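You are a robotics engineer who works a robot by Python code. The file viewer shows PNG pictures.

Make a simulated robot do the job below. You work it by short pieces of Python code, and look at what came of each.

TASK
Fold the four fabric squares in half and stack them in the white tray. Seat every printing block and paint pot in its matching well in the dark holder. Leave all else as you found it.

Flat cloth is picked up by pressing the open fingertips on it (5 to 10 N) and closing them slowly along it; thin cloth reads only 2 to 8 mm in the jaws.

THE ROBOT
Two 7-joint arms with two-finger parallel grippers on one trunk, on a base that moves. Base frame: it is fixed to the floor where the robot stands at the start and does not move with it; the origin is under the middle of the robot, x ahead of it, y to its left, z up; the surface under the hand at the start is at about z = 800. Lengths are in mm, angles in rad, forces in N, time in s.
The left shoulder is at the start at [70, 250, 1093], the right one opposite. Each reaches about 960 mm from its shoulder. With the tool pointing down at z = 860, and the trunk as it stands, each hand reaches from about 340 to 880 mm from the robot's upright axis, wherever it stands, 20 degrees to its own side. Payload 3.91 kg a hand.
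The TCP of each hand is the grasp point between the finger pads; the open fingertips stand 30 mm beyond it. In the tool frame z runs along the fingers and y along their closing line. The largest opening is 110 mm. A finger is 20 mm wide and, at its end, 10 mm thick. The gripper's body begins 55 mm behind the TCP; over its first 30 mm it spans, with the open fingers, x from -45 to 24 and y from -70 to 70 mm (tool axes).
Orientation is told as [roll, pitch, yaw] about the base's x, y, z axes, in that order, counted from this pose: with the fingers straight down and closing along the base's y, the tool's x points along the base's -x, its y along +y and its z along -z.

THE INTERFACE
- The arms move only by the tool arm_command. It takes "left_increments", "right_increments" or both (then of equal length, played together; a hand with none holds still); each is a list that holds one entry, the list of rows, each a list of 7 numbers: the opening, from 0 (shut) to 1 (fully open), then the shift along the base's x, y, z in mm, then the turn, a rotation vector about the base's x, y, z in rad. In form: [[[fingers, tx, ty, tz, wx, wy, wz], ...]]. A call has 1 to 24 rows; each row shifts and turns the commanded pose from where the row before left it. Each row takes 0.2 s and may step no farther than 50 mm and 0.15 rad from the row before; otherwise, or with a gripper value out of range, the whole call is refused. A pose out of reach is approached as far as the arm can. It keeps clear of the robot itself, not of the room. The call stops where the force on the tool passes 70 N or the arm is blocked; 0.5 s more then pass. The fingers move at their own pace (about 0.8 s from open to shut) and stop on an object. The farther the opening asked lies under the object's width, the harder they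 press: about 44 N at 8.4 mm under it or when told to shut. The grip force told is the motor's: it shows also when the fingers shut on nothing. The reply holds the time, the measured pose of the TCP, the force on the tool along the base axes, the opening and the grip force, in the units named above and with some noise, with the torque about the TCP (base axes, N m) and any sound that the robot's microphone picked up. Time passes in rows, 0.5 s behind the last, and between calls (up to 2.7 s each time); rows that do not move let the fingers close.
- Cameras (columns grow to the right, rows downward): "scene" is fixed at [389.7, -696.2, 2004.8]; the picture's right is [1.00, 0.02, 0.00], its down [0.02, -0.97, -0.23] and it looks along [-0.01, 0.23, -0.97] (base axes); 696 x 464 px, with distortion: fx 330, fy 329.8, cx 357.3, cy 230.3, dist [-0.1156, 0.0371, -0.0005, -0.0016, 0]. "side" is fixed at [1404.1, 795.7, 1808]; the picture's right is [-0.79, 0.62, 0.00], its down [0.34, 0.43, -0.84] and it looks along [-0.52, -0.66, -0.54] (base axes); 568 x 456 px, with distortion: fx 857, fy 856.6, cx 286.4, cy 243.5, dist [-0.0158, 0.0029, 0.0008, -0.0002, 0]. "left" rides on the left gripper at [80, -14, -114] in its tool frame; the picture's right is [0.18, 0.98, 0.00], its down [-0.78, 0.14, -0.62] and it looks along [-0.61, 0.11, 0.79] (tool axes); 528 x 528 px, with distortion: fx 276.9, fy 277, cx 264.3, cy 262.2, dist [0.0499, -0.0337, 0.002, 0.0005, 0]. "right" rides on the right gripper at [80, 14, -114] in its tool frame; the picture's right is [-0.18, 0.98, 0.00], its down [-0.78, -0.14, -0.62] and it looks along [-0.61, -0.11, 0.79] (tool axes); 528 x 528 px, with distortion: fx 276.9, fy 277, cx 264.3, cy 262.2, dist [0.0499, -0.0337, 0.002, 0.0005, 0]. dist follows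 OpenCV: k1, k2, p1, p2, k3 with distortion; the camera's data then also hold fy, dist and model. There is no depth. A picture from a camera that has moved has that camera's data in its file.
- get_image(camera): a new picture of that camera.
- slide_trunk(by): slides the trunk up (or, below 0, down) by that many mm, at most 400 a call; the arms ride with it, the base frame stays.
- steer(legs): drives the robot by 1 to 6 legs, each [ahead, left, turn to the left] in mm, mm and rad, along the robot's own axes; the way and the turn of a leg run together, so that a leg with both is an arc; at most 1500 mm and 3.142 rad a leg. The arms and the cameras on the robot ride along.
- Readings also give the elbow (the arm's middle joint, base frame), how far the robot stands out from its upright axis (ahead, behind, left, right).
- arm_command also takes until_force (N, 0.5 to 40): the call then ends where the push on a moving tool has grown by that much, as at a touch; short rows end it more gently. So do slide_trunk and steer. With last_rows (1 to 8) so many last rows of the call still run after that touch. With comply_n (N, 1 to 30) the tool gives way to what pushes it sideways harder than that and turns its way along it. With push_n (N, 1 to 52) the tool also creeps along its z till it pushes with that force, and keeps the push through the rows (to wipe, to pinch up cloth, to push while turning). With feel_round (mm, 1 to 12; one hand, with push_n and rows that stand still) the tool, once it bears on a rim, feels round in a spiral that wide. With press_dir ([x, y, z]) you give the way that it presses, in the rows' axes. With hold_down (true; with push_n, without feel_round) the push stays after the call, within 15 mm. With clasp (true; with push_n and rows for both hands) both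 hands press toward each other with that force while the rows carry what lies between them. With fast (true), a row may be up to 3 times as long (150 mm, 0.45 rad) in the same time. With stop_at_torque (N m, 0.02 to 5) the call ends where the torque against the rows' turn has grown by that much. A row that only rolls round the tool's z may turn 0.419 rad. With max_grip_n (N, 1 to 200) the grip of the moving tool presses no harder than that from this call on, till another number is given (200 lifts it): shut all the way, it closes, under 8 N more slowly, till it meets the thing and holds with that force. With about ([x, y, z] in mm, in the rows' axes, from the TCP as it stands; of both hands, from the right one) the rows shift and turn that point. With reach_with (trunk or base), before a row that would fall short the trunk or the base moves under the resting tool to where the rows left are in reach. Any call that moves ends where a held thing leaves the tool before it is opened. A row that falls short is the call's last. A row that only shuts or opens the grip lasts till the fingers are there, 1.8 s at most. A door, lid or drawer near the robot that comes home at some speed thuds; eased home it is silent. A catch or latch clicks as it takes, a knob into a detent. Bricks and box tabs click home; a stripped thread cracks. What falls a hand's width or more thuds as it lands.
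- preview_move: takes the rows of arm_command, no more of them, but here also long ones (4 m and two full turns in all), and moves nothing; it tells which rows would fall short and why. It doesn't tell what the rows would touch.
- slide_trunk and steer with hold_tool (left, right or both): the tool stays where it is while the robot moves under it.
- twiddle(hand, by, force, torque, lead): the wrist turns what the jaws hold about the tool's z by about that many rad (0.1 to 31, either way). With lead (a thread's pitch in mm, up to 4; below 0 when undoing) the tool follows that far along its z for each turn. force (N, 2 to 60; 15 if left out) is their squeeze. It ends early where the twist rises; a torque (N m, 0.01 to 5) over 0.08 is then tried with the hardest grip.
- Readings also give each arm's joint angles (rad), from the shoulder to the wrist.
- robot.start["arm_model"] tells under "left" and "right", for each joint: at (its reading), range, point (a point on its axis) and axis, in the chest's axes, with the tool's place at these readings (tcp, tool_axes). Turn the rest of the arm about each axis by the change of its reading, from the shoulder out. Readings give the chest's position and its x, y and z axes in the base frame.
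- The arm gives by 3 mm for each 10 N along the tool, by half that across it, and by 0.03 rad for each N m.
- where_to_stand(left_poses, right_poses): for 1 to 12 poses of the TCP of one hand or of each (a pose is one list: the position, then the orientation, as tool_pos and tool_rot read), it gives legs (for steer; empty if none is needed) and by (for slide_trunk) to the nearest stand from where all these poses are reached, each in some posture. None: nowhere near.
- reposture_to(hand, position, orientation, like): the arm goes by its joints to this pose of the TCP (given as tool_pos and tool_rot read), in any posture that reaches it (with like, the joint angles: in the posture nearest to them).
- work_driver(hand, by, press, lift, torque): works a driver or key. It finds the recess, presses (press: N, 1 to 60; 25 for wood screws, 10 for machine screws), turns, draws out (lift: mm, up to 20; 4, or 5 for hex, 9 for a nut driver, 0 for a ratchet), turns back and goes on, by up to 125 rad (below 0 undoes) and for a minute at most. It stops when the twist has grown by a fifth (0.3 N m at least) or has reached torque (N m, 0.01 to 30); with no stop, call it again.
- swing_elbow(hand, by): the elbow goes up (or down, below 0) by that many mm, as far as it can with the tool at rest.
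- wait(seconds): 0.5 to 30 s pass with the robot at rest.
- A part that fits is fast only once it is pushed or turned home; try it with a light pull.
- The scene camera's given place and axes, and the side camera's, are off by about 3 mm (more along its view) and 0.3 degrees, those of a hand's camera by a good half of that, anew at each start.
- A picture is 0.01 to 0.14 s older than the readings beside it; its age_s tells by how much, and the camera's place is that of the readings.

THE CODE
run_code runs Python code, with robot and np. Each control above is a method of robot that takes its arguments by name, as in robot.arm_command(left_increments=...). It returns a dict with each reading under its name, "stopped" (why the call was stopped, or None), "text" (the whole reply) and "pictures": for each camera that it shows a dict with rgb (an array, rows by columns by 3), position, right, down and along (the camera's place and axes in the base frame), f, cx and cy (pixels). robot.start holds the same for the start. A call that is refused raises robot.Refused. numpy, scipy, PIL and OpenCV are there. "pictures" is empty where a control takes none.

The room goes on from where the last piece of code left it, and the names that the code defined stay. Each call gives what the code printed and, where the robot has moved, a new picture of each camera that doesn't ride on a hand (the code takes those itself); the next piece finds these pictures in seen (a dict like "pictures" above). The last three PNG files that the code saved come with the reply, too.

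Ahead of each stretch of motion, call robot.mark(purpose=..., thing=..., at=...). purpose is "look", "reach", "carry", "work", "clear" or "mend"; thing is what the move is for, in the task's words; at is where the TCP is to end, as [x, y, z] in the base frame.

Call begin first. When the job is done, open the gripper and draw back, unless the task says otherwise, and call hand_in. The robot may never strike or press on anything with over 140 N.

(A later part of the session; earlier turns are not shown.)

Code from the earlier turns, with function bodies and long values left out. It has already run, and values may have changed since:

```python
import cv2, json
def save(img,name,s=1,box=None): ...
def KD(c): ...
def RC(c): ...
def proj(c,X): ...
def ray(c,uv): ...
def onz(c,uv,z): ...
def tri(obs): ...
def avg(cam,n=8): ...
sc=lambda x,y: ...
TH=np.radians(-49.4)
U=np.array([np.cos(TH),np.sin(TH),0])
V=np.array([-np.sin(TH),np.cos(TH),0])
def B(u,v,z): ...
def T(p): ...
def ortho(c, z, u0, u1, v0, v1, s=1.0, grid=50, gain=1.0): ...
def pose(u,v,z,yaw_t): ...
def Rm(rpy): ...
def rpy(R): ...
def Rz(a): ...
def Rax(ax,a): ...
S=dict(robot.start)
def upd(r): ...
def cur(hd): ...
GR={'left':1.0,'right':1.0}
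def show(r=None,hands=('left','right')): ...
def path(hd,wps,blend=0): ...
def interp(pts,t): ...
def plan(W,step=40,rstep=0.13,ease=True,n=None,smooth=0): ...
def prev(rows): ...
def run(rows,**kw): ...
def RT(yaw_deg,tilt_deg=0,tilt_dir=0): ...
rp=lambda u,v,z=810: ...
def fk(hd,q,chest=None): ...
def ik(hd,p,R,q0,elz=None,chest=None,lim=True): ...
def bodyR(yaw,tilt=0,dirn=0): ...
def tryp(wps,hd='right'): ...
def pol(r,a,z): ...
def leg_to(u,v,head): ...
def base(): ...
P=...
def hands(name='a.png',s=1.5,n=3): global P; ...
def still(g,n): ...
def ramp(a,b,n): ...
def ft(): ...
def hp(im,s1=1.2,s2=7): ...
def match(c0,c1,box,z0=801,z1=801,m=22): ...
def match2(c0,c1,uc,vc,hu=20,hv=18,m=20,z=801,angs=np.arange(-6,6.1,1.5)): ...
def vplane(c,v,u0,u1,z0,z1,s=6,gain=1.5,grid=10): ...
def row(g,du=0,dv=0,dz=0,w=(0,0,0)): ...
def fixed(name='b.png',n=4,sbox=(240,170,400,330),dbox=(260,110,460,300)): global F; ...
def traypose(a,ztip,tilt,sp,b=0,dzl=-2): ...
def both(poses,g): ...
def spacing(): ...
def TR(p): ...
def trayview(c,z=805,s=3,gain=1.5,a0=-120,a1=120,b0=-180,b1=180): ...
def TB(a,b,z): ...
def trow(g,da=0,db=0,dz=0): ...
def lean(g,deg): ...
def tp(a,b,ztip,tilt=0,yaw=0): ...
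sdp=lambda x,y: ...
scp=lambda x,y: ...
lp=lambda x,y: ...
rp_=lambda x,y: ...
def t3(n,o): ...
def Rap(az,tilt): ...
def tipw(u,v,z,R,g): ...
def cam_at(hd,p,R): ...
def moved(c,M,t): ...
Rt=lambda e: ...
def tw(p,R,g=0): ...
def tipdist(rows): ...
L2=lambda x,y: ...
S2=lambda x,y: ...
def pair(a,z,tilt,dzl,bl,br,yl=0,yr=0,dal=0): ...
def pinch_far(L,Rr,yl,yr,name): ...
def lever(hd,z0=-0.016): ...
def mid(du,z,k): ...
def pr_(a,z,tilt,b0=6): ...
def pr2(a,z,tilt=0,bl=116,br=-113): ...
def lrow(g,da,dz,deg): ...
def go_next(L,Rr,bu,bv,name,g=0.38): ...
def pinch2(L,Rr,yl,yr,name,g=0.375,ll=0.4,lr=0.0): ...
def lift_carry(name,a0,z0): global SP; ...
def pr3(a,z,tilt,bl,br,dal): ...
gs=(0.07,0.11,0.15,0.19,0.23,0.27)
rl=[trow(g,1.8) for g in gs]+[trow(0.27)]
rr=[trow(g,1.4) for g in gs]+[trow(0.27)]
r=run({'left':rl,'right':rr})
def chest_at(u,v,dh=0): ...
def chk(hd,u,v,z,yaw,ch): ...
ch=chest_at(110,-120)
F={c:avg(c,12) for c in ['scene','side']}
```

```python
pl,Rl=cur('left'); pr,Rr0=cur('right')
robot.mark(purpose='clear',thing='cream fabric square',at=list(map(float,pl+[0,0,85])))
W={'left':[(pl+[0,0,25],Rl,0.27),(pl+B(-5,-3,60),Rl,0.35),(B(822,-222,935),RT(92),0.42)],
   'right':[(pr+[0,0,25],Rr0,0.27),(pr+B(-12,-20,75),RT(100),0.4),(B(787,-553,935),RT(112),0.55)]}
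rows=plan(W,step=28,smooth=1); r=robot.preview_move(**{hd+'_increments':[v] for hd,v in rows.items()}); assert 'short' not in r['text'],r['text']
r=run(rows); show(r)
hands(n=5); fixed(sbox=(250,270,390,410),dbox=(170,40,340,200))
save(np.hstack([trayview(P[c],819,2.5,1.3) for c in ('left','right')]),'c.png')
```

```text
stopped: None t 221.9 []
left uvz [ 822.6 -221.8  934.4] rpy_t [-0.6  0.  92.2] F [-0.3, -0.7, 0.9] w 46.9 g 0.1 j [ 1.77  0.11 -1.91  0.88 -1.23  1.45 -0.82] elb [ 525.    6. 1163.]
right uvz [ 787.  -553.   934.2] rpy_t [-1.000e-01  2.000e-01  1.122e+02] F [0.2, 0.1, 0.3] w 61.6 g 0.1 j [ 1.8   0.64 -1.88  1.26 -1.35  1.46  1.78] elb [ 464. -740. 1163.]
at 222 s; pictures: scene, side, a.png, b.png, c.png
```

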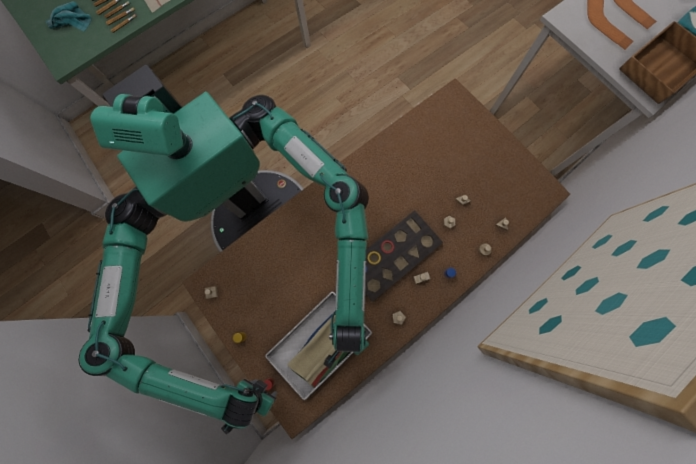

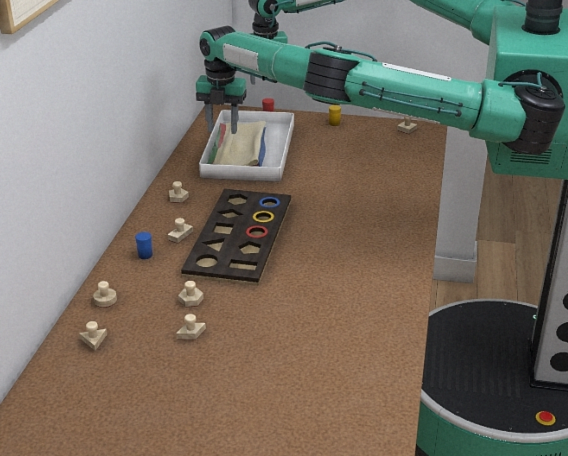

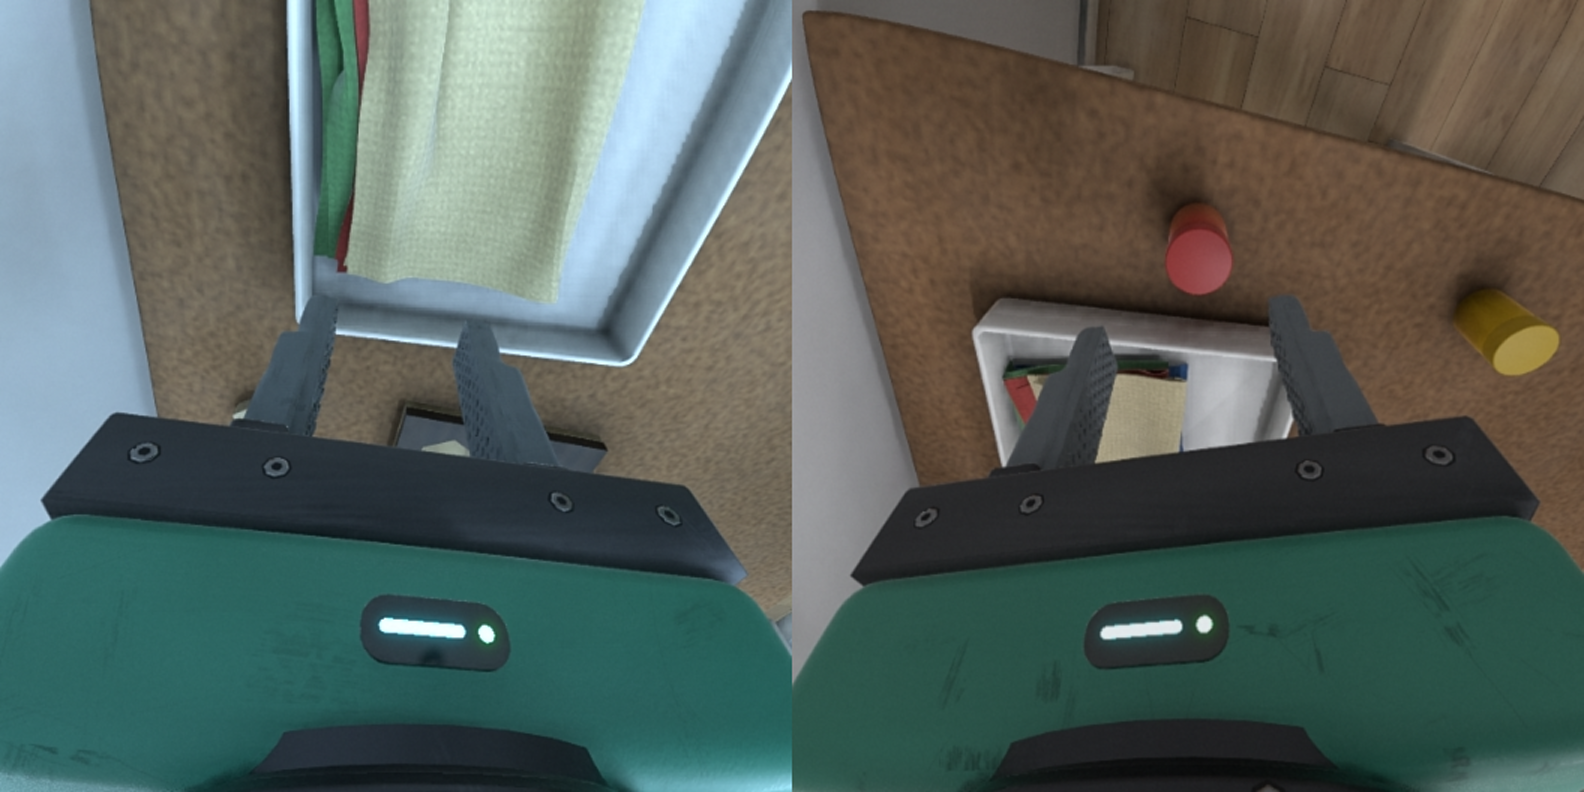

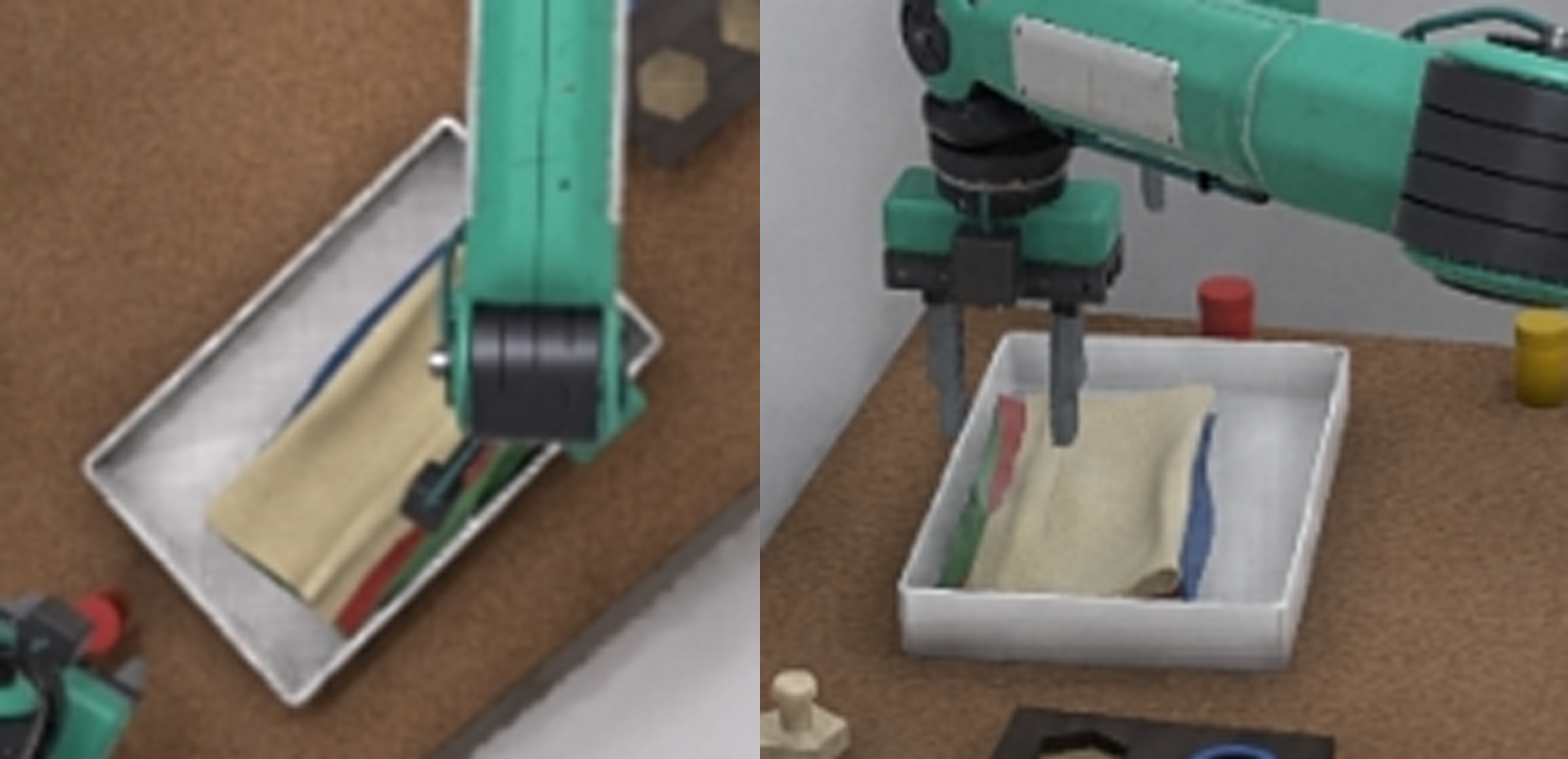

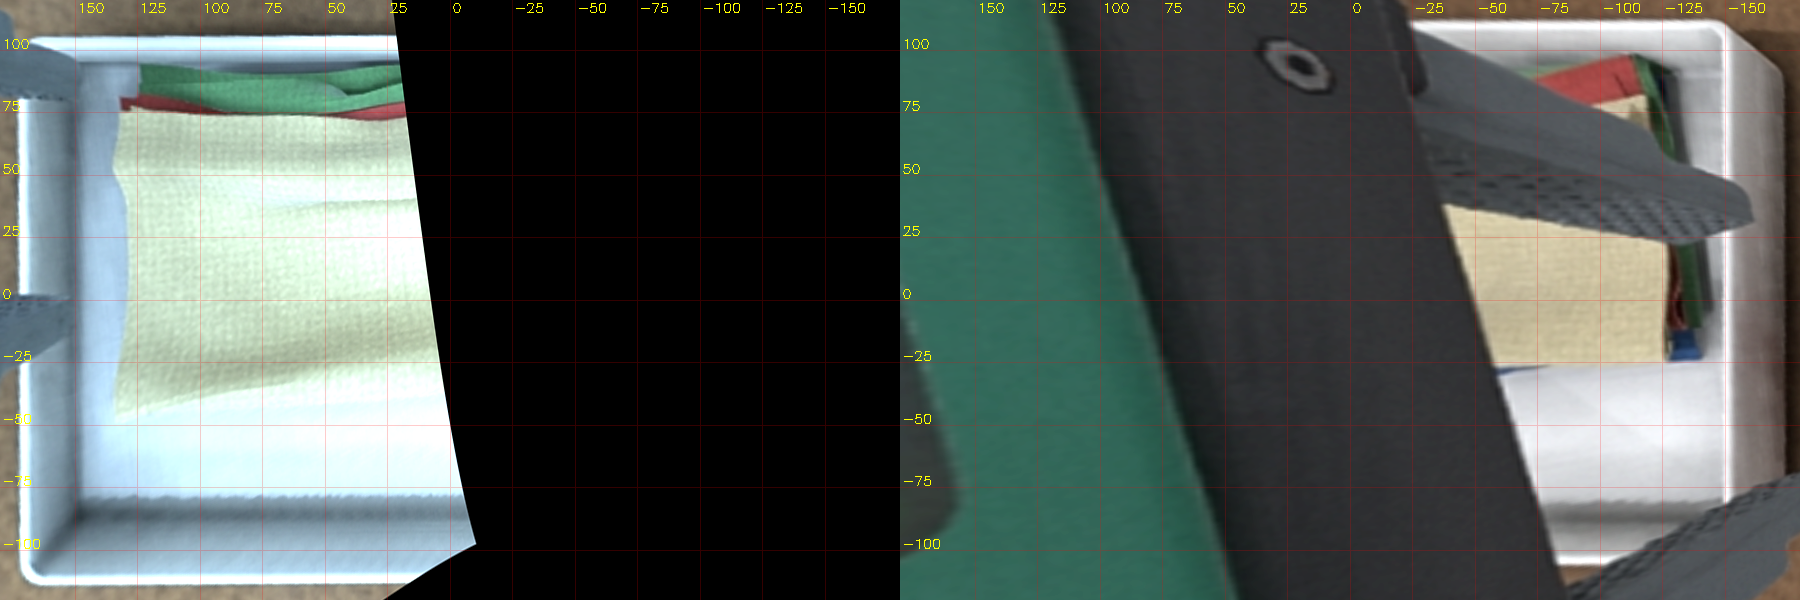

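```python
def circ(u,v,z,r,n=48):
    t=np.linspace(0,2*np.pi,n,endpoint=False); return np.array([B(u+r*np.cos(a),v+r*np.sin(a),z) for a in t])
def overlay(c,polys,box=None,s=6,gain=1.3,cols=None,pad=18):
    pp=[proj(c,np.array(p)) for p in polys]
    if box is None:
        a=np.vstack(pp); box=(int(max(0,a[:,0].min()-pad)),int(max(0,a[:,1].min()-pad)),int(min(c['rgb'].shape[1],a[:,0].max()+pad)),int(min(c['rgb'].shape[0],a[:,1].max()+pad)))
    im=cv2.resize(np.clip(c['rgb'][box[1]:box[3],box[0]:box[2]]*float(gain),0,255).astype(np.uint8),None,fx=s,fy=s,interpolation=cv2.INTER_CUBIC)
    for i,p in enumerate(pp):
        q=((p-np.array(box[:2])+0.5)*s-0.5)
        cv2.polylines(im,[np.round(q*16).astype(np.int32)],True,cols[i] if cols else (0,255,255),1,cv2.LINE_AA,4)
    return im
def hcat(ims):
    h=max(i.shape[0] for i in ims); return np.hstack([np.pad(i,((0,h-i.shape[0]),(0,4),(0,0))) for i in ims])
c=P['right']
for z in (850,855,860): print(z,T(onz(c,[(270.7,173.7)],z)[0]).round(1),T(onz(c,[((1526-792)/1.5,350/1.5)],z)[0]).round(1))
rp=T(onz(c,[(270.7,173.7)],856)[0]); yp=T(onz(c,[((1526-792)/1.5,350/1.5)],856)[0])
save(hcat([overlay(c,[circ(p[0],p[1],856,16),circ(p[0],p[1],801,16)],s=8,gain=1.7) for p in (rp,yp)]),'a.png')
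```

```text
850 [ 785.7 -562.2  850. ] [ 599.9 -550.5  850. ]
855 [ 786.2 -564.   855. ] [ 605.1 -552.6  855. ]
860 [ 786.7 -565.7  860. ] [ 610.3 -554.6  860. ]
at 222 s; pictures: a.png
```

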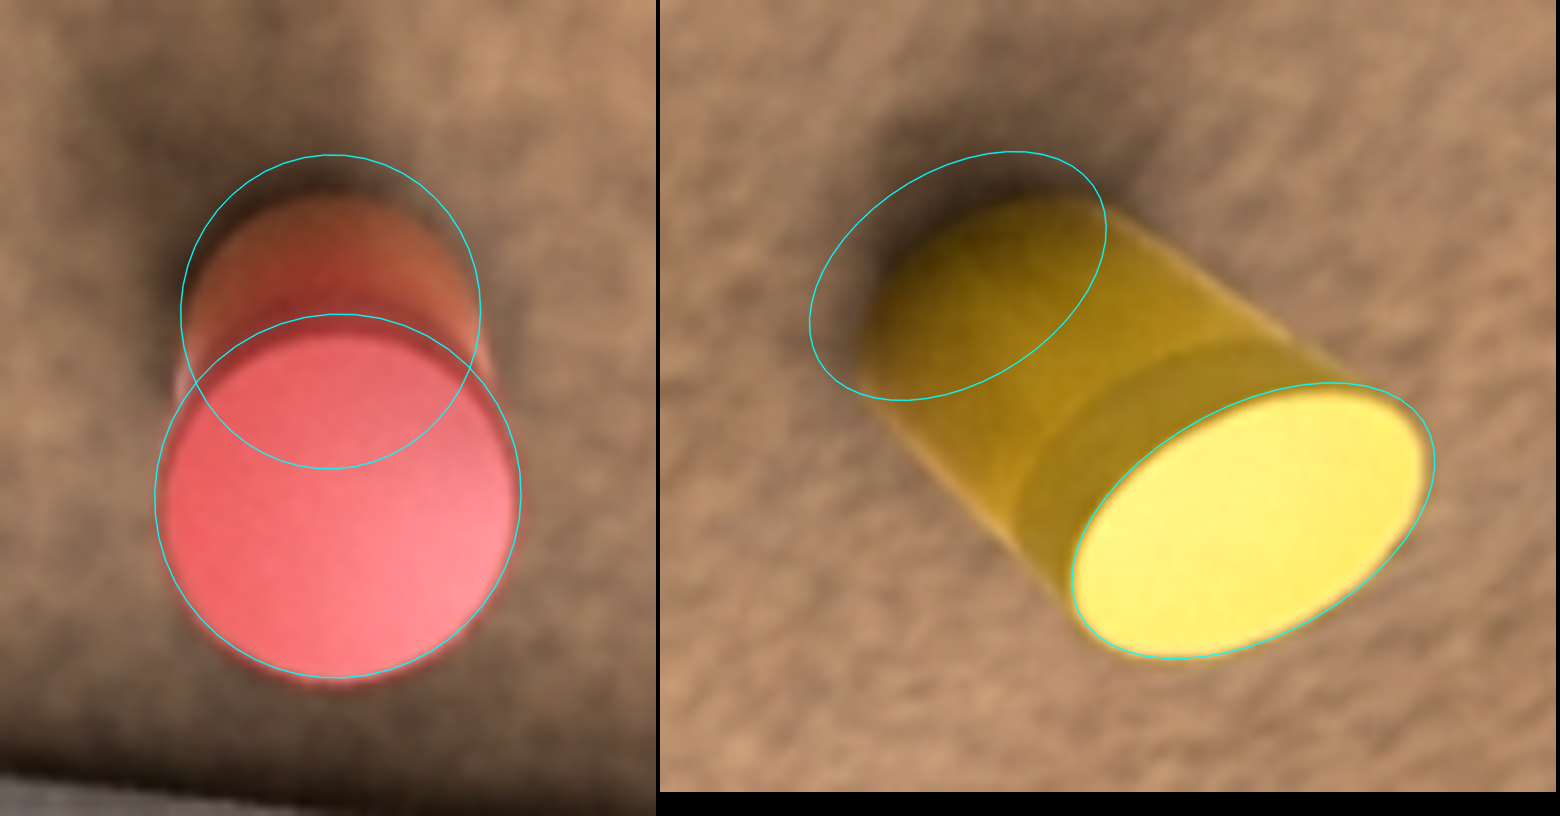

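```python
zt=848.5
rp=T(onz(c,[(270.7,174.7)],zt)[0]); yp=T(onz(c,[((1526-792)/1.5,350.3/1.5)],zt)[0]); print(rp,yp)
save(hcat([overlay(c,[circ(p[0],p[1],zt,16.3),circ(p[0],p[1],801,16)],s=8,gain=1.7) for p in (rp,yp)]),'a.png')
```

```text
[ 785.43800576 -560.9627662   848.5       ] [ 598.23616439 -549.70610693  848.5       ]
at 222 s; pictures: a.png
```

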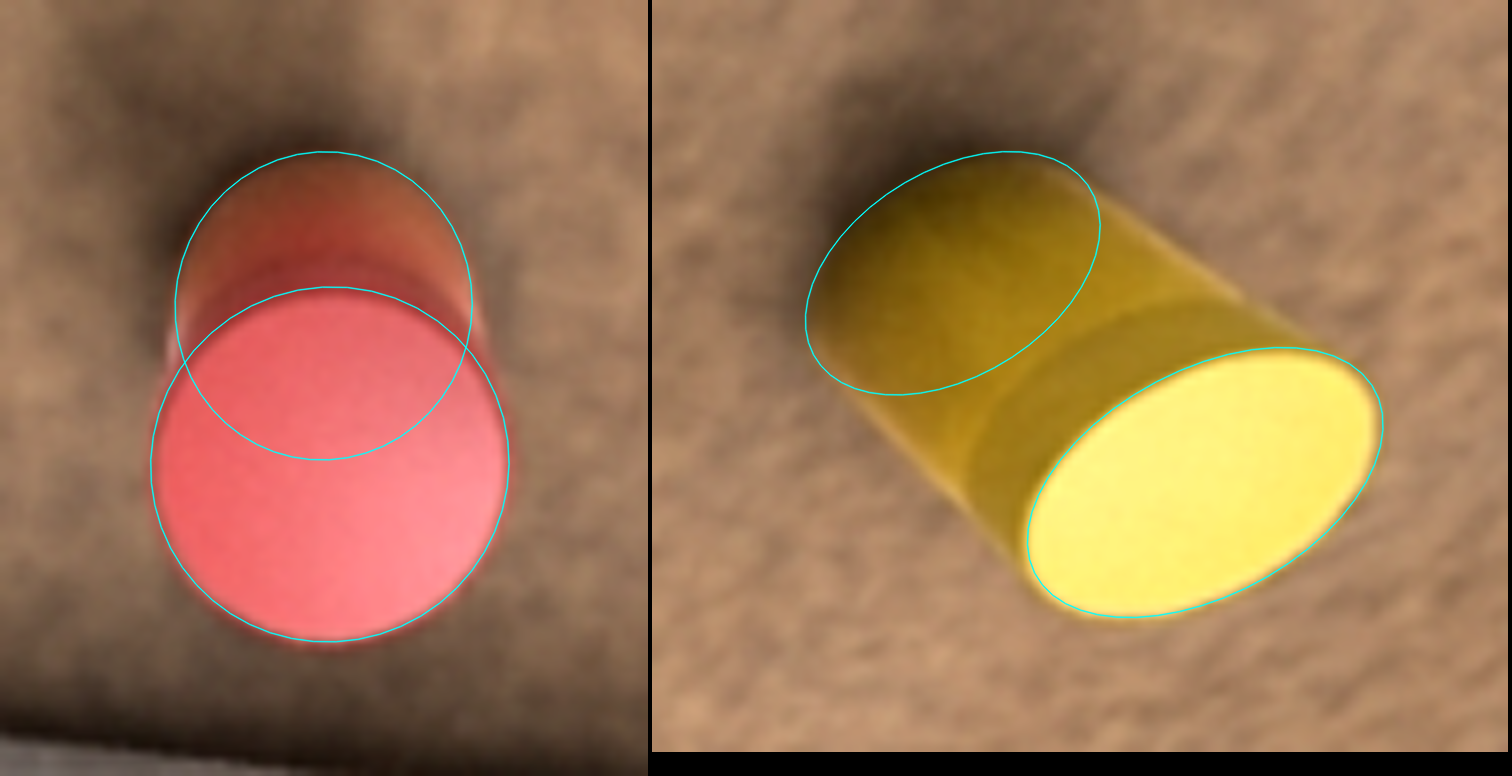

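```python
def pv(rows):
    n=len(next(iter(rows.values())))
    r=robot.preview_move(**{hd+'_increments':[v[:24]] for hd,v in rows.items()}); assert 'short' not in r['text'],r['text']
def grasp(hd,u,v,z,yaw,g,name,force=15):
    p,R=cur(hd); tgt=B(u,v,z)
    mid=tgt+[0,0,min(32,0.55*(p[2]-z))]
    rows=plan({hd:[(mid,RT(yaw),g),(tgt,RT(yaw),g)]},step=24,smooth=0); pv(rows)
    robot.mark(purpose='reach',thing=name,at=list(map(float,tgt)))
    r=run(rows); assert not r['stopped'],r['stopped']
    r=run({hd:still(0,2)},max_grip_n=force); show(r,(hd,))
    global P
    P[hd]=avg(hd,5)
grasp('right',785.4,-561,853,112,0.46,'red paint pot')
c=P['right']; print(proj(c,np.array([cur('right')[0]+30*cur('right')[1][:,2]])))
save(overlay(c,[circ(785.4,-561,848.5,16.3),circ(785.4,-561,801,16)],s=6,gain=1.7,pad=40),'a.png')
```

```text
stopped: None t 226.7 []
right uvz [ 785.3 -560.8  853.1] rpy_t [  0.   -0.2 111.8] F [0.0, 0.0, 0.2] w 0.0 g 0.0 j [ 1.69  0.65 -1.9   1.26 -1.4   1.35  1.78] elb [ 467. -744. 1124.]
[[265.97359412 222.17604681]]
at 227 s; pictures: scene, side, a.png
```

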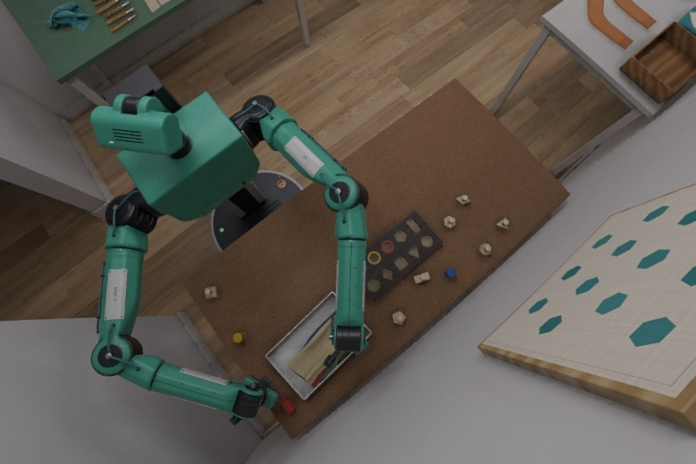

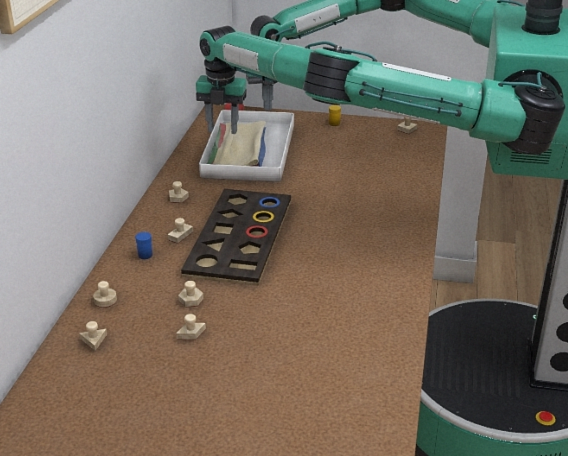

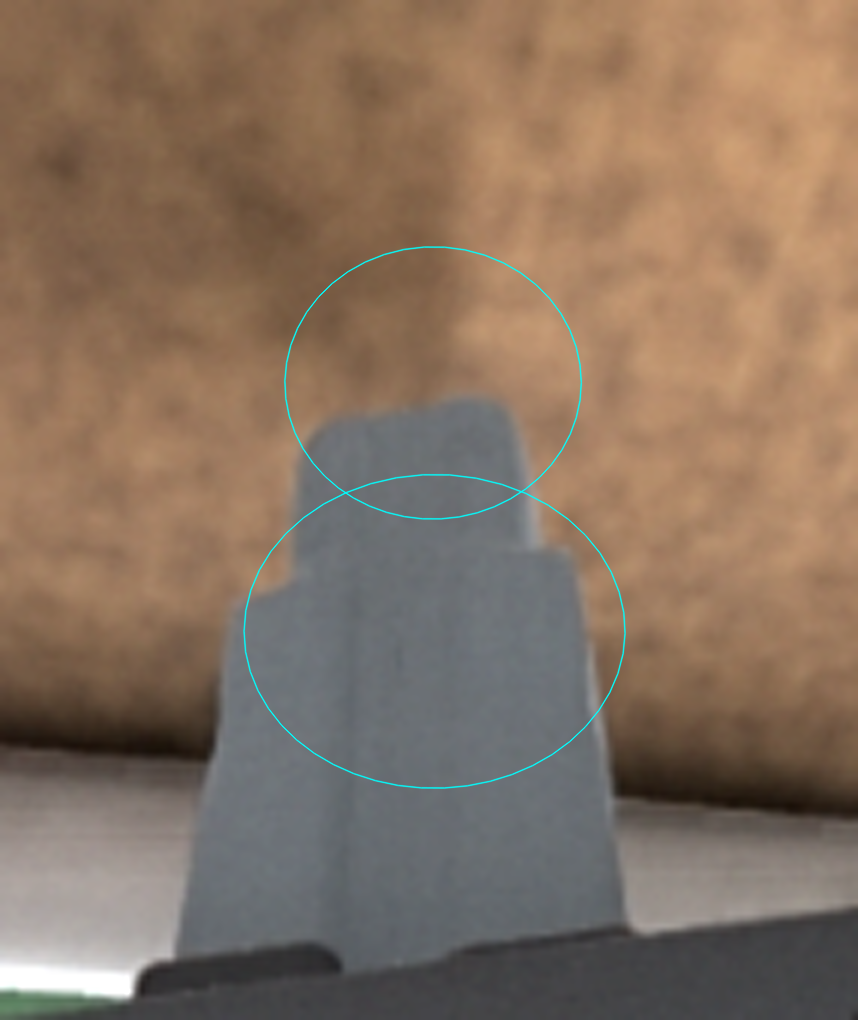

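```python
print(S['text'])
hands(n=5); fixed(sbox=(220,340,330,450),dbox=(190,70,310,160))
save(hcat([ortho(F['scene'],817,700,1000,-650,-450,2.5,50,1.8),ortho(P['right'],817,700,1000,-650,-450,2.5,50,1.5)]),'c.png')
```

```text
time_s: 226.7
left_tool_pos: [366.6, -768.9, 934.3]
left_tool_rot: [-0.011, 0.0, 0.747]
left_wrist_force: [-0.6, -0.9, 1.0]
left_mean force: [-0.43, -0.98, 0.88]
left_wrist_torque: [0.14, -0.08, -0.01]
left_width: 46.9
left_finger_force: 0.1
left_joint angles: [1.766, 0.106, -1.906, 0.885, -1.23, 1.447, -0.817]
left_elbow: [345.9, -394.1, 1163.1]
right_tool_pos: [85.2, -961.2, 853.1]
right_tool_rot: [0.0, -0.003, 1.089]
right_wrist_force: [0.0, 0.0, 0.2]
right_mean force: [-0.03, 0.14, 0.25]
right_wrist_torque: [0.01, 0.0, -0.01]
right_width: 0.0
right_finger_force: 0.0
right_joint angles: [1.688, 0.646, -1.904, 1.257, -1.398, 1.347, 1.775]
right_elbow: [-261.0, -839.1, 1124.1]
right joints allow a turn about the tool's z of: [1.222, -4.712]
trunk travel left (down, up): [-527.0, 413.0]
robot x, y, heading: [-166.4, -222.2, -0.85]
stands out: [820.0, 290.0, 360.0, 560.0]
chest position: [-162.5, -230.3, 1091.9]
chest axes: [[0.6583, -0.7528, -0.0051], [0.7528, 0.6583, 0.001], [0.0026, -0.0045, 1.0]]
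at 227 s; pictures: a.png, b.png, c.png
```

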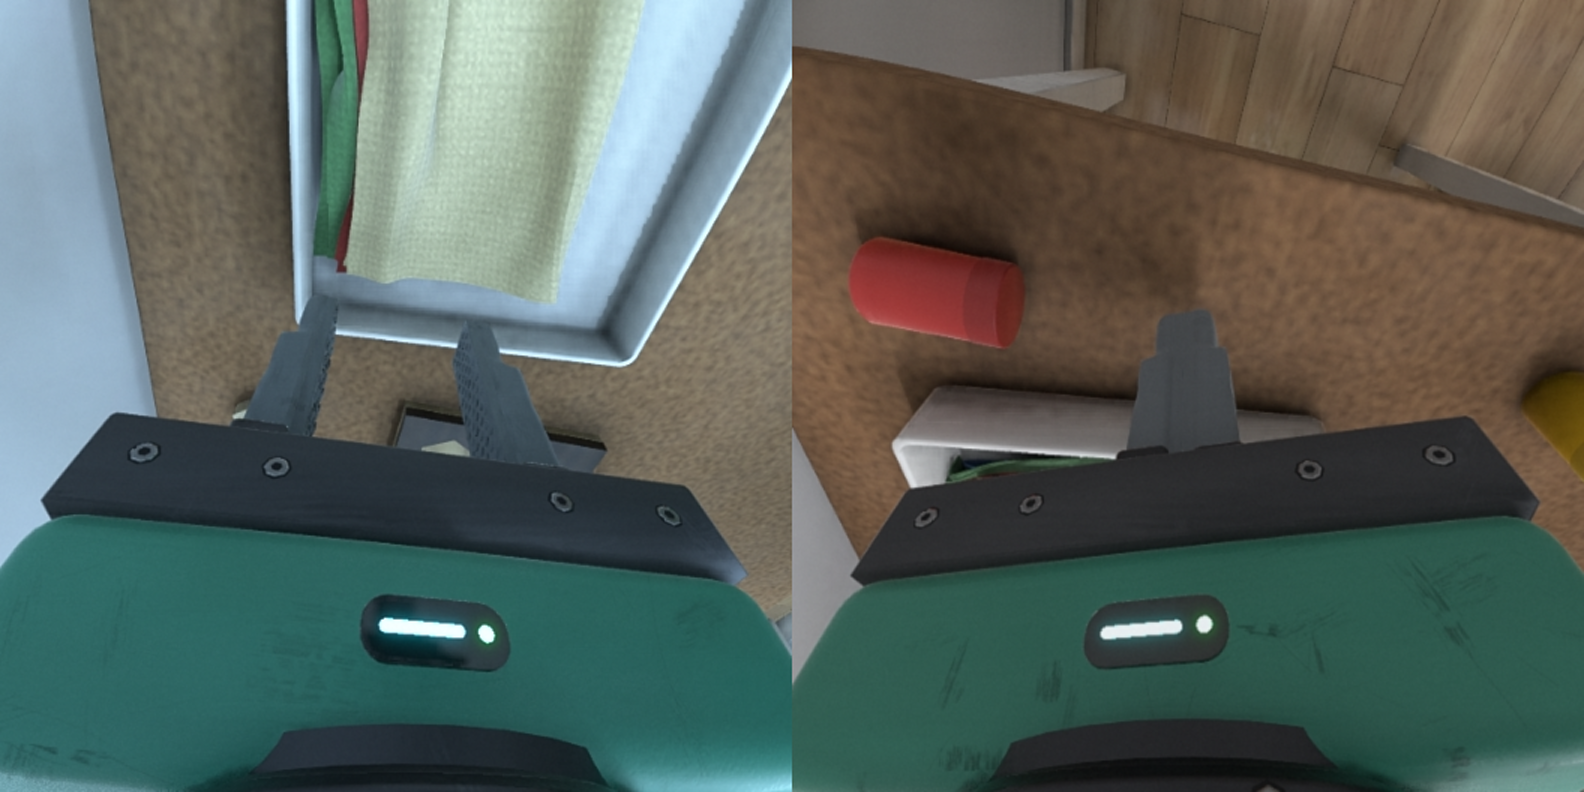

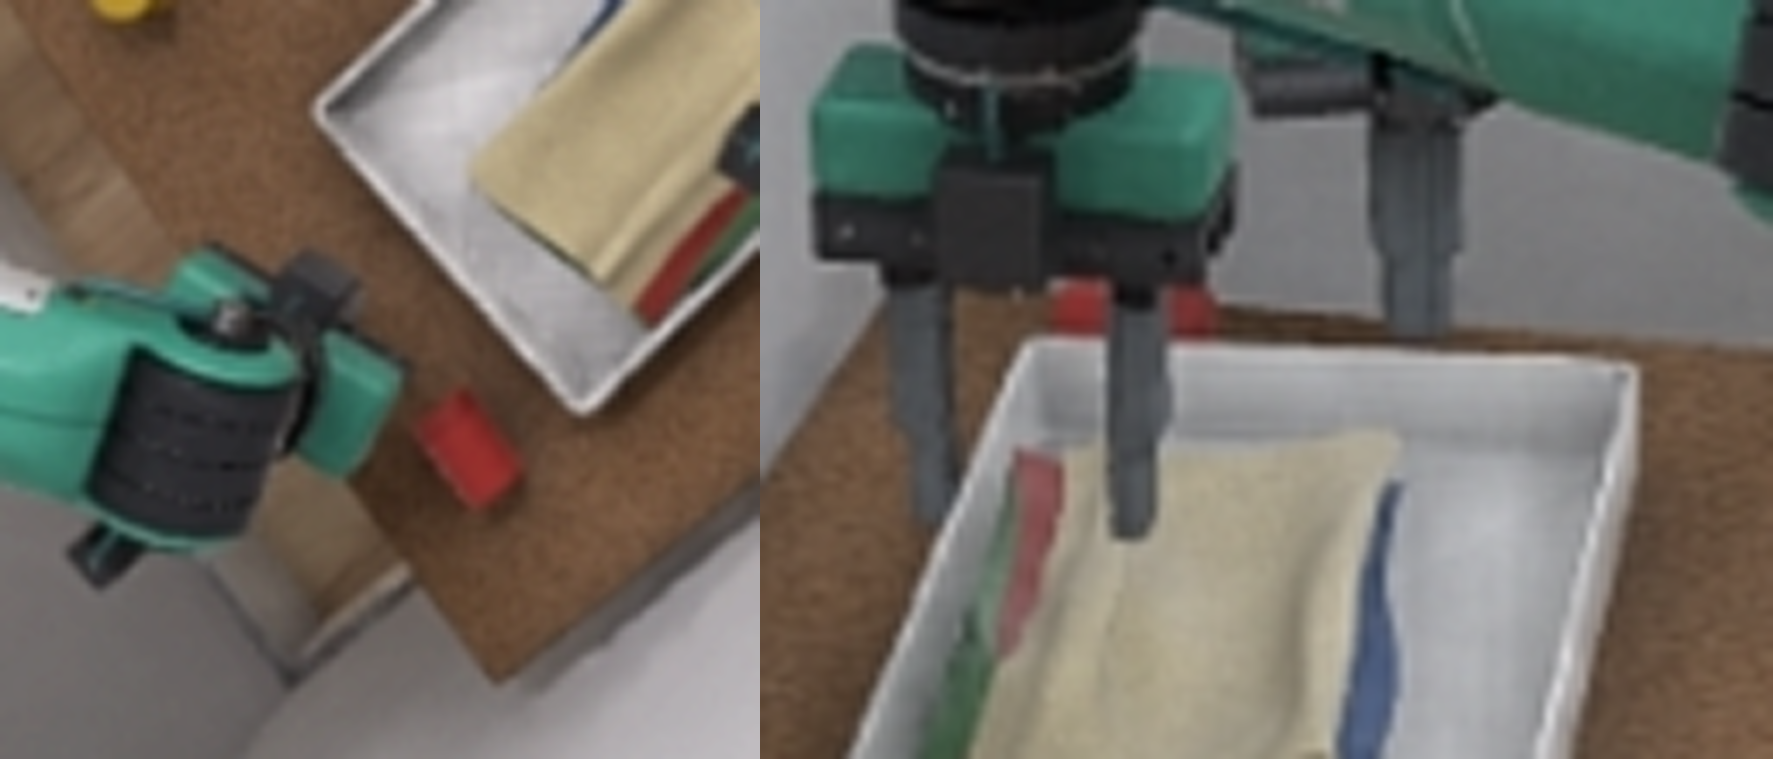

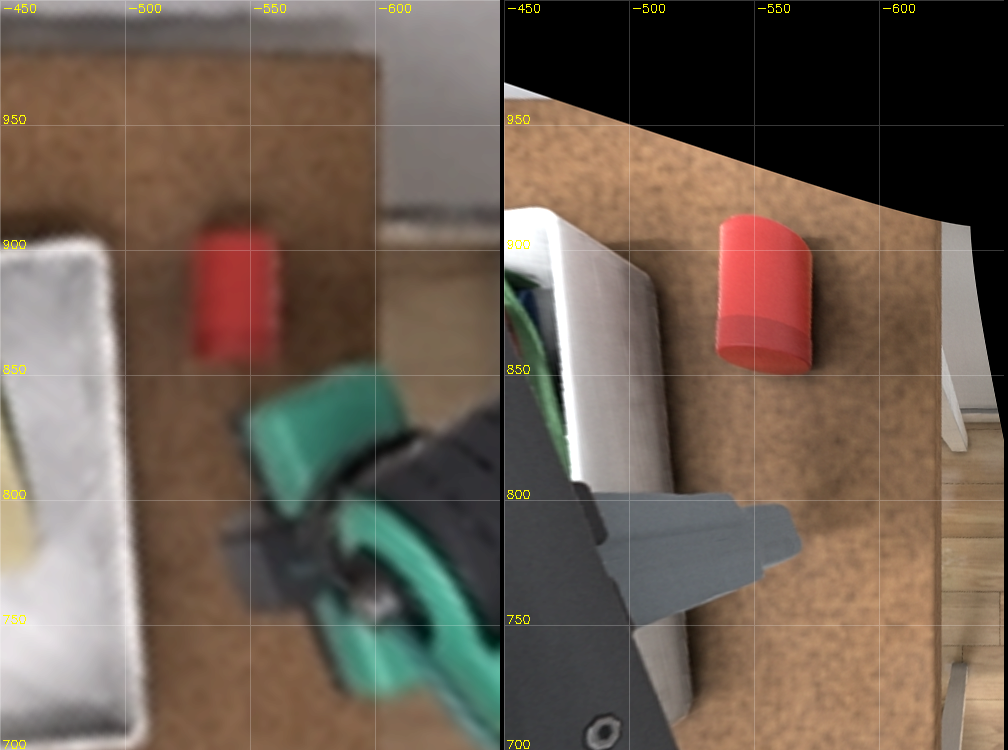

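```python
def tool2w(hd,X):
    p,R=cur(hd); return p+np.array(X,float)@R.T
def w2tool(hd,X):
    p,R=cur(hd); return (np.array(X,float)-p)@R
for hd in ('left','right'):
    c=P[hd]; print(hd,'cam in tool',w2tool(hd,c['position']).round(1))
    print(proj(c,tool2w(hd,[[10,0,30],[10,0,0],[10,0,-20],[10,0,-25]])).round(1).tolist())
def fing(hd,w):
    out=[]
    for s in(1,-1):
        out.append(tool2w(hd,[[10,s*w/2,30],[10,s*(w/2+10),30],[10,s*(w/2+10),13],[10,s*(w/2+10),-25],[10,s*w/2,-25]]))
        out.append(tool2w(hd,[[10,s*w/2,30],[-10,s*w/2,30],[-10,s*w/2,-25],[10,s*w/2,-25]]))
    return out
save(hcat([overlay(P['left'],fing('left',S['left_width']),s=5,gain=1.3),overlay(P['right'],fing('right',0),s=5,gain=1.7)]),'a.png')
```

```text
left cam in tool [  78.1  -14.8 -115.1]
[[268.6, 201.5], [269.3, 229.1], [270.0, 253.6], [270.2, 260.8]]
right cam in tool [  80.4   13.7 -112.7]
[[262.9, 206.9], [262.5, 235.5], [262.2, 261.0], [262.1, 268.5]]
at 227 s; pictures: a.png
```

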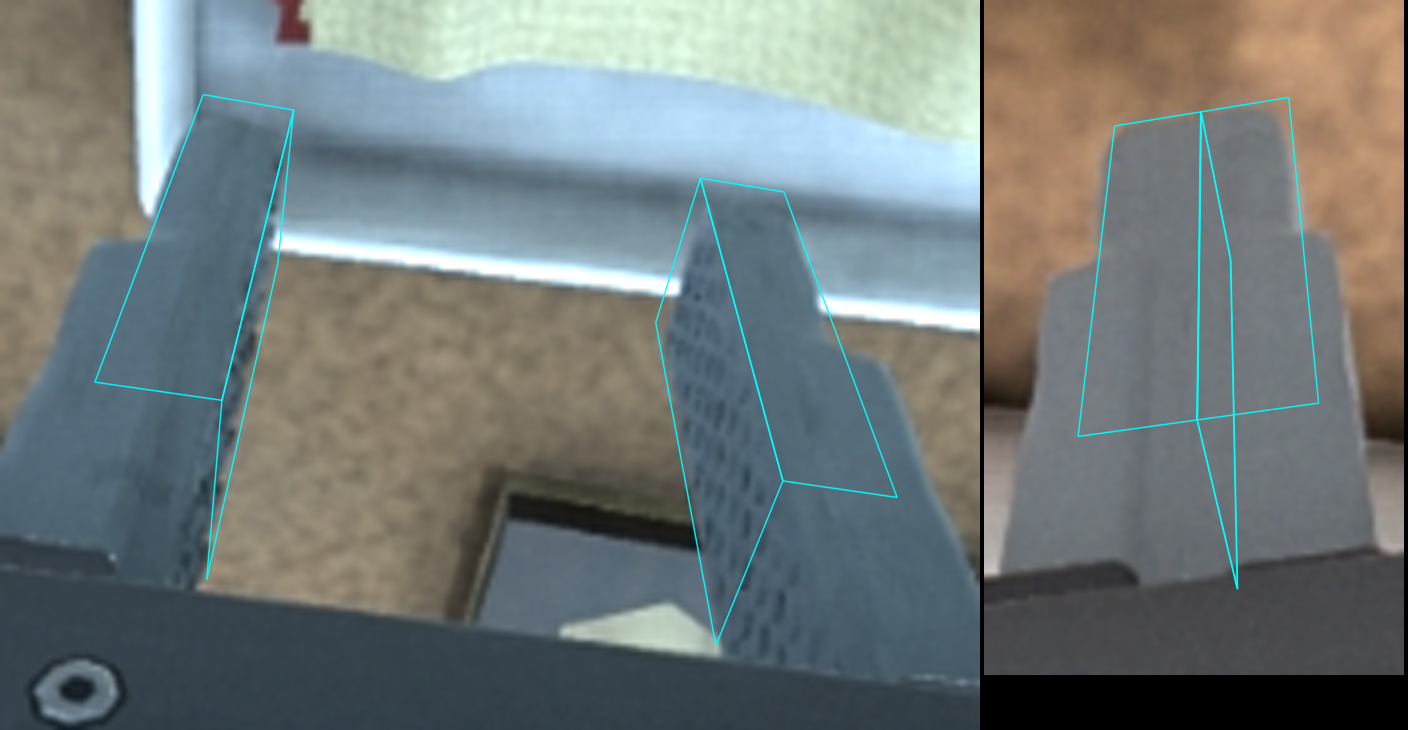

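```python
import copy
S_bak=dict(S); GR_bak=dict(GR)
S['right_tool_pos']=list(B(787,-553,934.2)); GR['right']=0.55
tgt=B(785.4,-561,853); mid=tgt+[0,0,32]
rows=plan({'right':[(mid,RT(112),0.46),(tgt,RT(112),0.46)]},step=24,smooth=0); print(np.round(rows['right'],3))
S.update(S_bak); GR.update(GR_bak); print(GR)
r=robot.get_image(camera='right'); print(r['text']); print(r.keys())
```

```text
[[ 5.3400e-01 -1.2630e+00 -7.0800e-01 -8.7320e+00 -0.0000e+00  0.0000e+00
   1.0000e-03]
 [ 4.9400e-01 -3.1570e+00 -1.7710e+00 -2.1829e+01 -1.0000e-03  1.0000e-03
   2.0000e-03]
 [ 4.6000e-01 -2.6960e+00 -1.5120e+00 -2.1873e+01 -1.0000e-03  1.0000e-03
   1.0000e-03]
 [ 4.6000e-01  0.0000e+00  0.0000e+00 -2.2128e+01  0.0000e+00  0.0000e+00
   0.0000e+00]
 [ 4.6000e-01  0.0000e+00  0.0000e+00 -6.6380e+00  0.0000e+00  0.0000e+00
   0.0000e+00]]
{'left': 0.42, 'right': 0.0}
taken
dict_keys(['stopped', 'text', 'taken', 'pictures'])
at 227 s; pictures: none, as the robot has not moved
```

```python
c=P['right']=avg('right',10)
def cyl(cen,ax,r,L,offs=(-0.5,0.5),n=48):
    ax=np.array(ax,float); ax/=np.linalg.norm(ax); e1=np.cross(ax,[0.3,0.2,1.0]); e1/=np.linalg.norm(e1); e2=np.cross(ax,e1)
    t=np.linspace(0,2*np.pi,n,endpoint=False)
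    return [cen+ax*L*o+r*(np.outer(np.cos(t),e1)+np.outer(np.sin(t),e2)) for o in offs]
cen=B(882,-554,817.2); ang=np.radians(-1); ax=U*np.cos(ang)+V*np.sin(ang)
pol=cyl(cen,ax,16.2,47.5)
wall=[[TB(a,-160,z) for a,z in((100,801),(100,843),(-100,843),(-100,801))]]
print(T(wall[0][0]),T(wall[0][3]))
save(overlay(c,pol,s=9,gain=1.7),'a.png'); save(overlay(c,wall,s=4,gain=1.7),'b.png')
```

```text
[ 899.56438865 -491.67557742  801.        ] [ 700.32544903 -509.10672597  801.        ]
at 227 s; pictures: a.png, b.png
```

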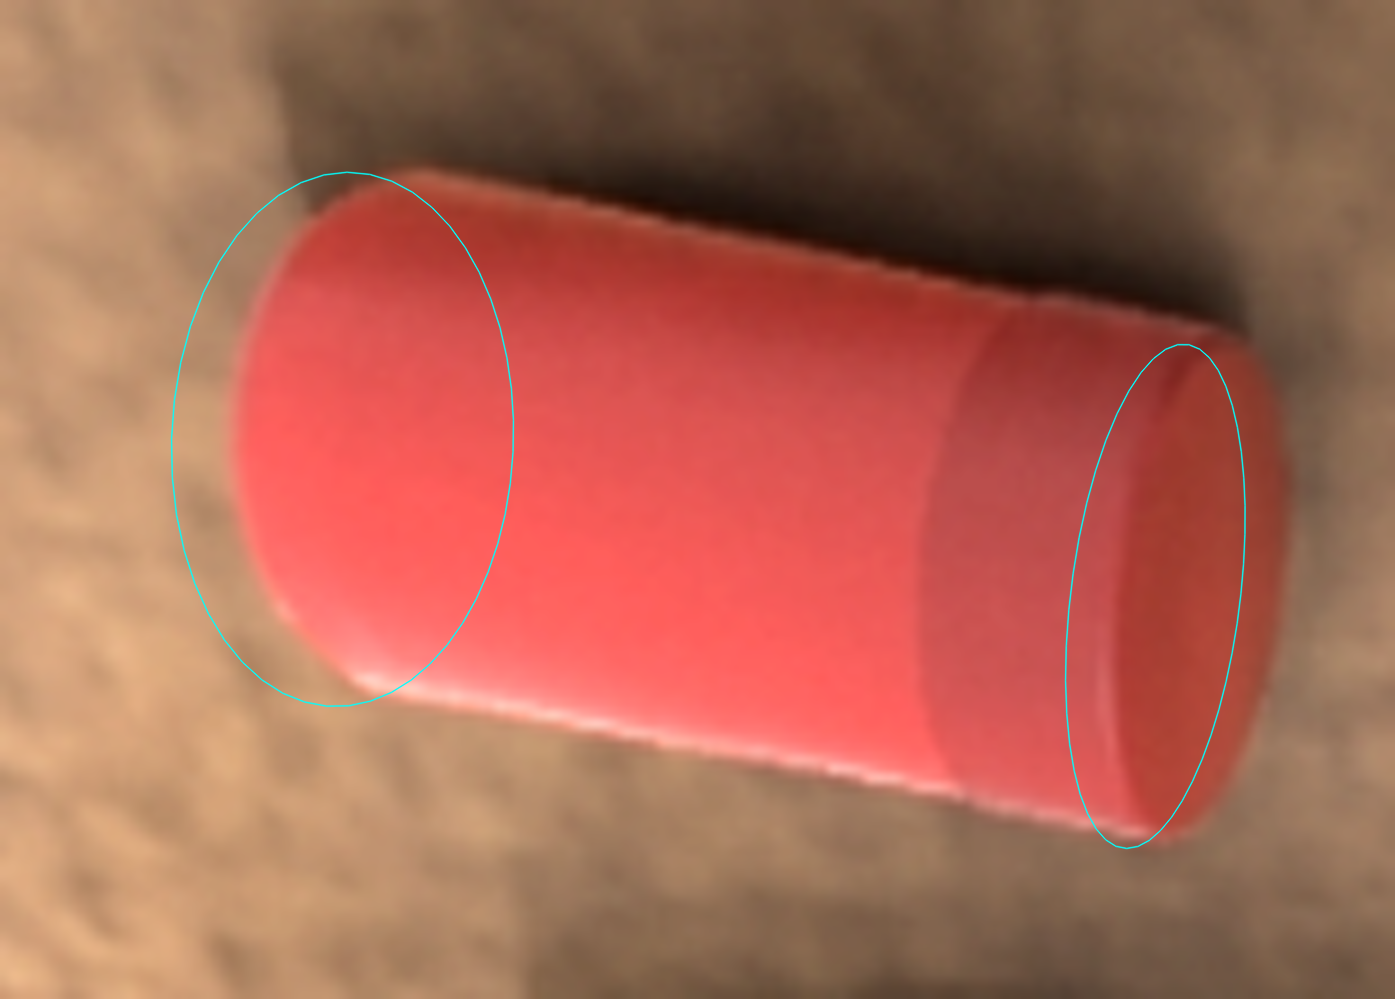

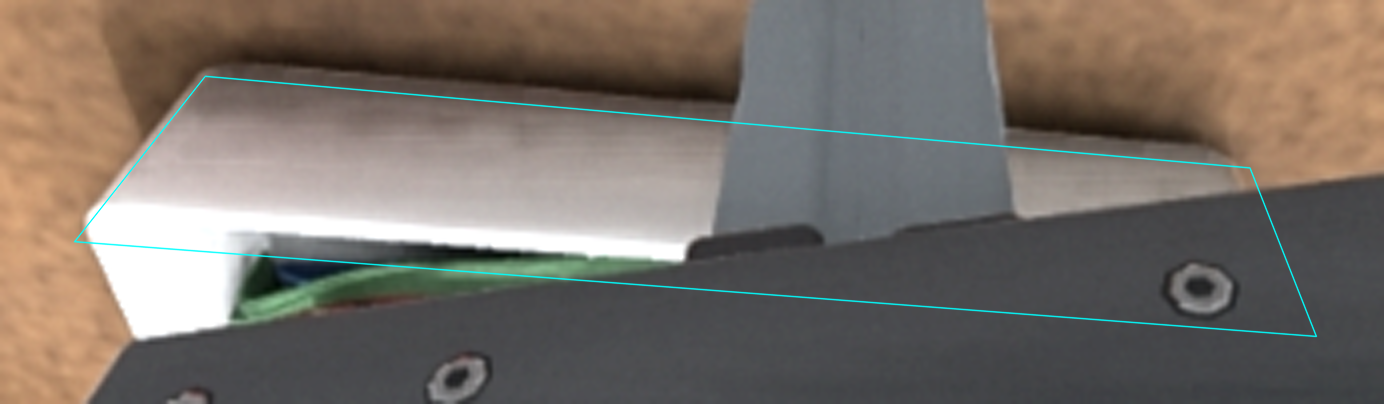

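```python
from scipy.ndimage import map_coordinates, gaussian_filter
from scipy.optimize import least_squares
def edgefit(c,model,x0,ws=(6,4,2.5,2),scale=None,verbose=True,sgn=None,prior=None):
    """model(x)->(pts Nx3, tangents Nx3)"""
    im=np.sqrt(np.stack([gaussian_filter(c['rgb'][...,k].astype(float),0.6) for k in range(3)],-1)+5)
    x=np.array(x0,float)
    for w in ws:
        X,Tn=model(x); p=proj(c,X); t=proj(c,X+0.5*Tn)-p; t/=np.linalg.norm(t,axis=1,keepdims=True); n=np.c_[t[:,1],-t[:,0]]
        s=np.arange(-w-0.5,w+0.51,0.25); q=p[:,None,:]+s[None,:,None]*n[:,None,:]
        prof=np.stack([map_coordinates(im[...,k],[q[...,1],q[...,0]],order=1,mode='nearest') for k in range(3)],-1)
        d=prof[:,4:]-prof[:,:-4]; sm=s[2:-2]
        g=np.linalg.norm(d,axis=-1) if sgn is None else np.maximum(sgn*d.sum(-1),0)
        k=(g*np.exp(-0.5*(sm/(1.3*w))**2)).argmax(1); gm=g[np.arange(len(k)),k]
        off=np.array([ (sm[max(0,j-2):j+3]*g[i,max(0,j-2):j+3]**2).sum()/((g[i,max(0,j-2):j+3]**2).sum()+1e-9) for i,j in enumerate(k)])
        tgt=p+off[:,None]*n; wt=np.clip(gm/np.percentile(gm,60),0,1)
        ok=(p[:,0]>3)&(p[:,0]<c['rgb'].shape[1]-4)&(p[:,1]>3)&(p[:,1]<c['rgb'].shape[0]-4); wt=wt*ok
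        f=lambda y: np.r_[wt*((proj(c,model(y)[0])-tgt)*n).sum(1), [] if prior is None else (y-np.array(x0))*np.array(prior)]
        r=least_squares(f,x,loss='soft_l1',f_scale=0.4); x=r.x
    if verbose: print('fit',x.round(2),'med res',np.median(np.abs(r.fun)).round(2),'n',len(wt))
    return x
def cylmodel(c,cen,ax,r,L,n=60,both_top=True):
    ax=ax/np.linalg.norm(ax); vv=c['position']-cen; e1=vv-ax*(vv@ax); D=np.linalg.norm(e1); e1/=D; e2=np.cross(ax,e1)
    al=np.arccos(r/D); pts=[];tn=[]
    for o in(-0.5,0.5):
        facing=np.sign(o)*((c['position']-cen-ax*L*o)@ax)>0
        t=np.linspace(0,2*np.pi,n,endpoint=False) if facing else np.linspace(-al,al,n//2)
        pts.append(cen+ax*L*o+r*(np.outer(np.cos(t),e1)+np.outer(np.sin(t),e2))); tn.append(-np.outer(np.sin(t),e1)+np.outer(np.cos(t),e2))
    for s in(-1,1):
        h=np.linspace(-0.45,0.45,20)*L; pts.append(cen+np.outer(h,ax)+r*(np.cos(al)*e1+s*np.sin(al)*e2)); tn.append(np.tile(ax,(20,1)))
    return np.vstack(pts),np.vstack(tn)
lying=lambda x:(B(x[0],x[1],817.1),U*np.cos(np.radians(x[2]))+V*np.sin(np.radians(x[2])))
x=edgefit(c,lambda x:cylmodel(c,*lying(x),x[3],x[4]),[878.7,-554.5,-1,16.1,47.5])
save(overlay(c,cyl(*lying(x),x[3],x[4]),s=9,gain=1.7),'a.png'); LY=x
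```

```text
fit [ 8.7869e+02 -5.5531e+02 -6.3000e-01  1.6040e+01  4.6400e+01] med res 0.2 n 130
at 227 s; pictures: a.png
```

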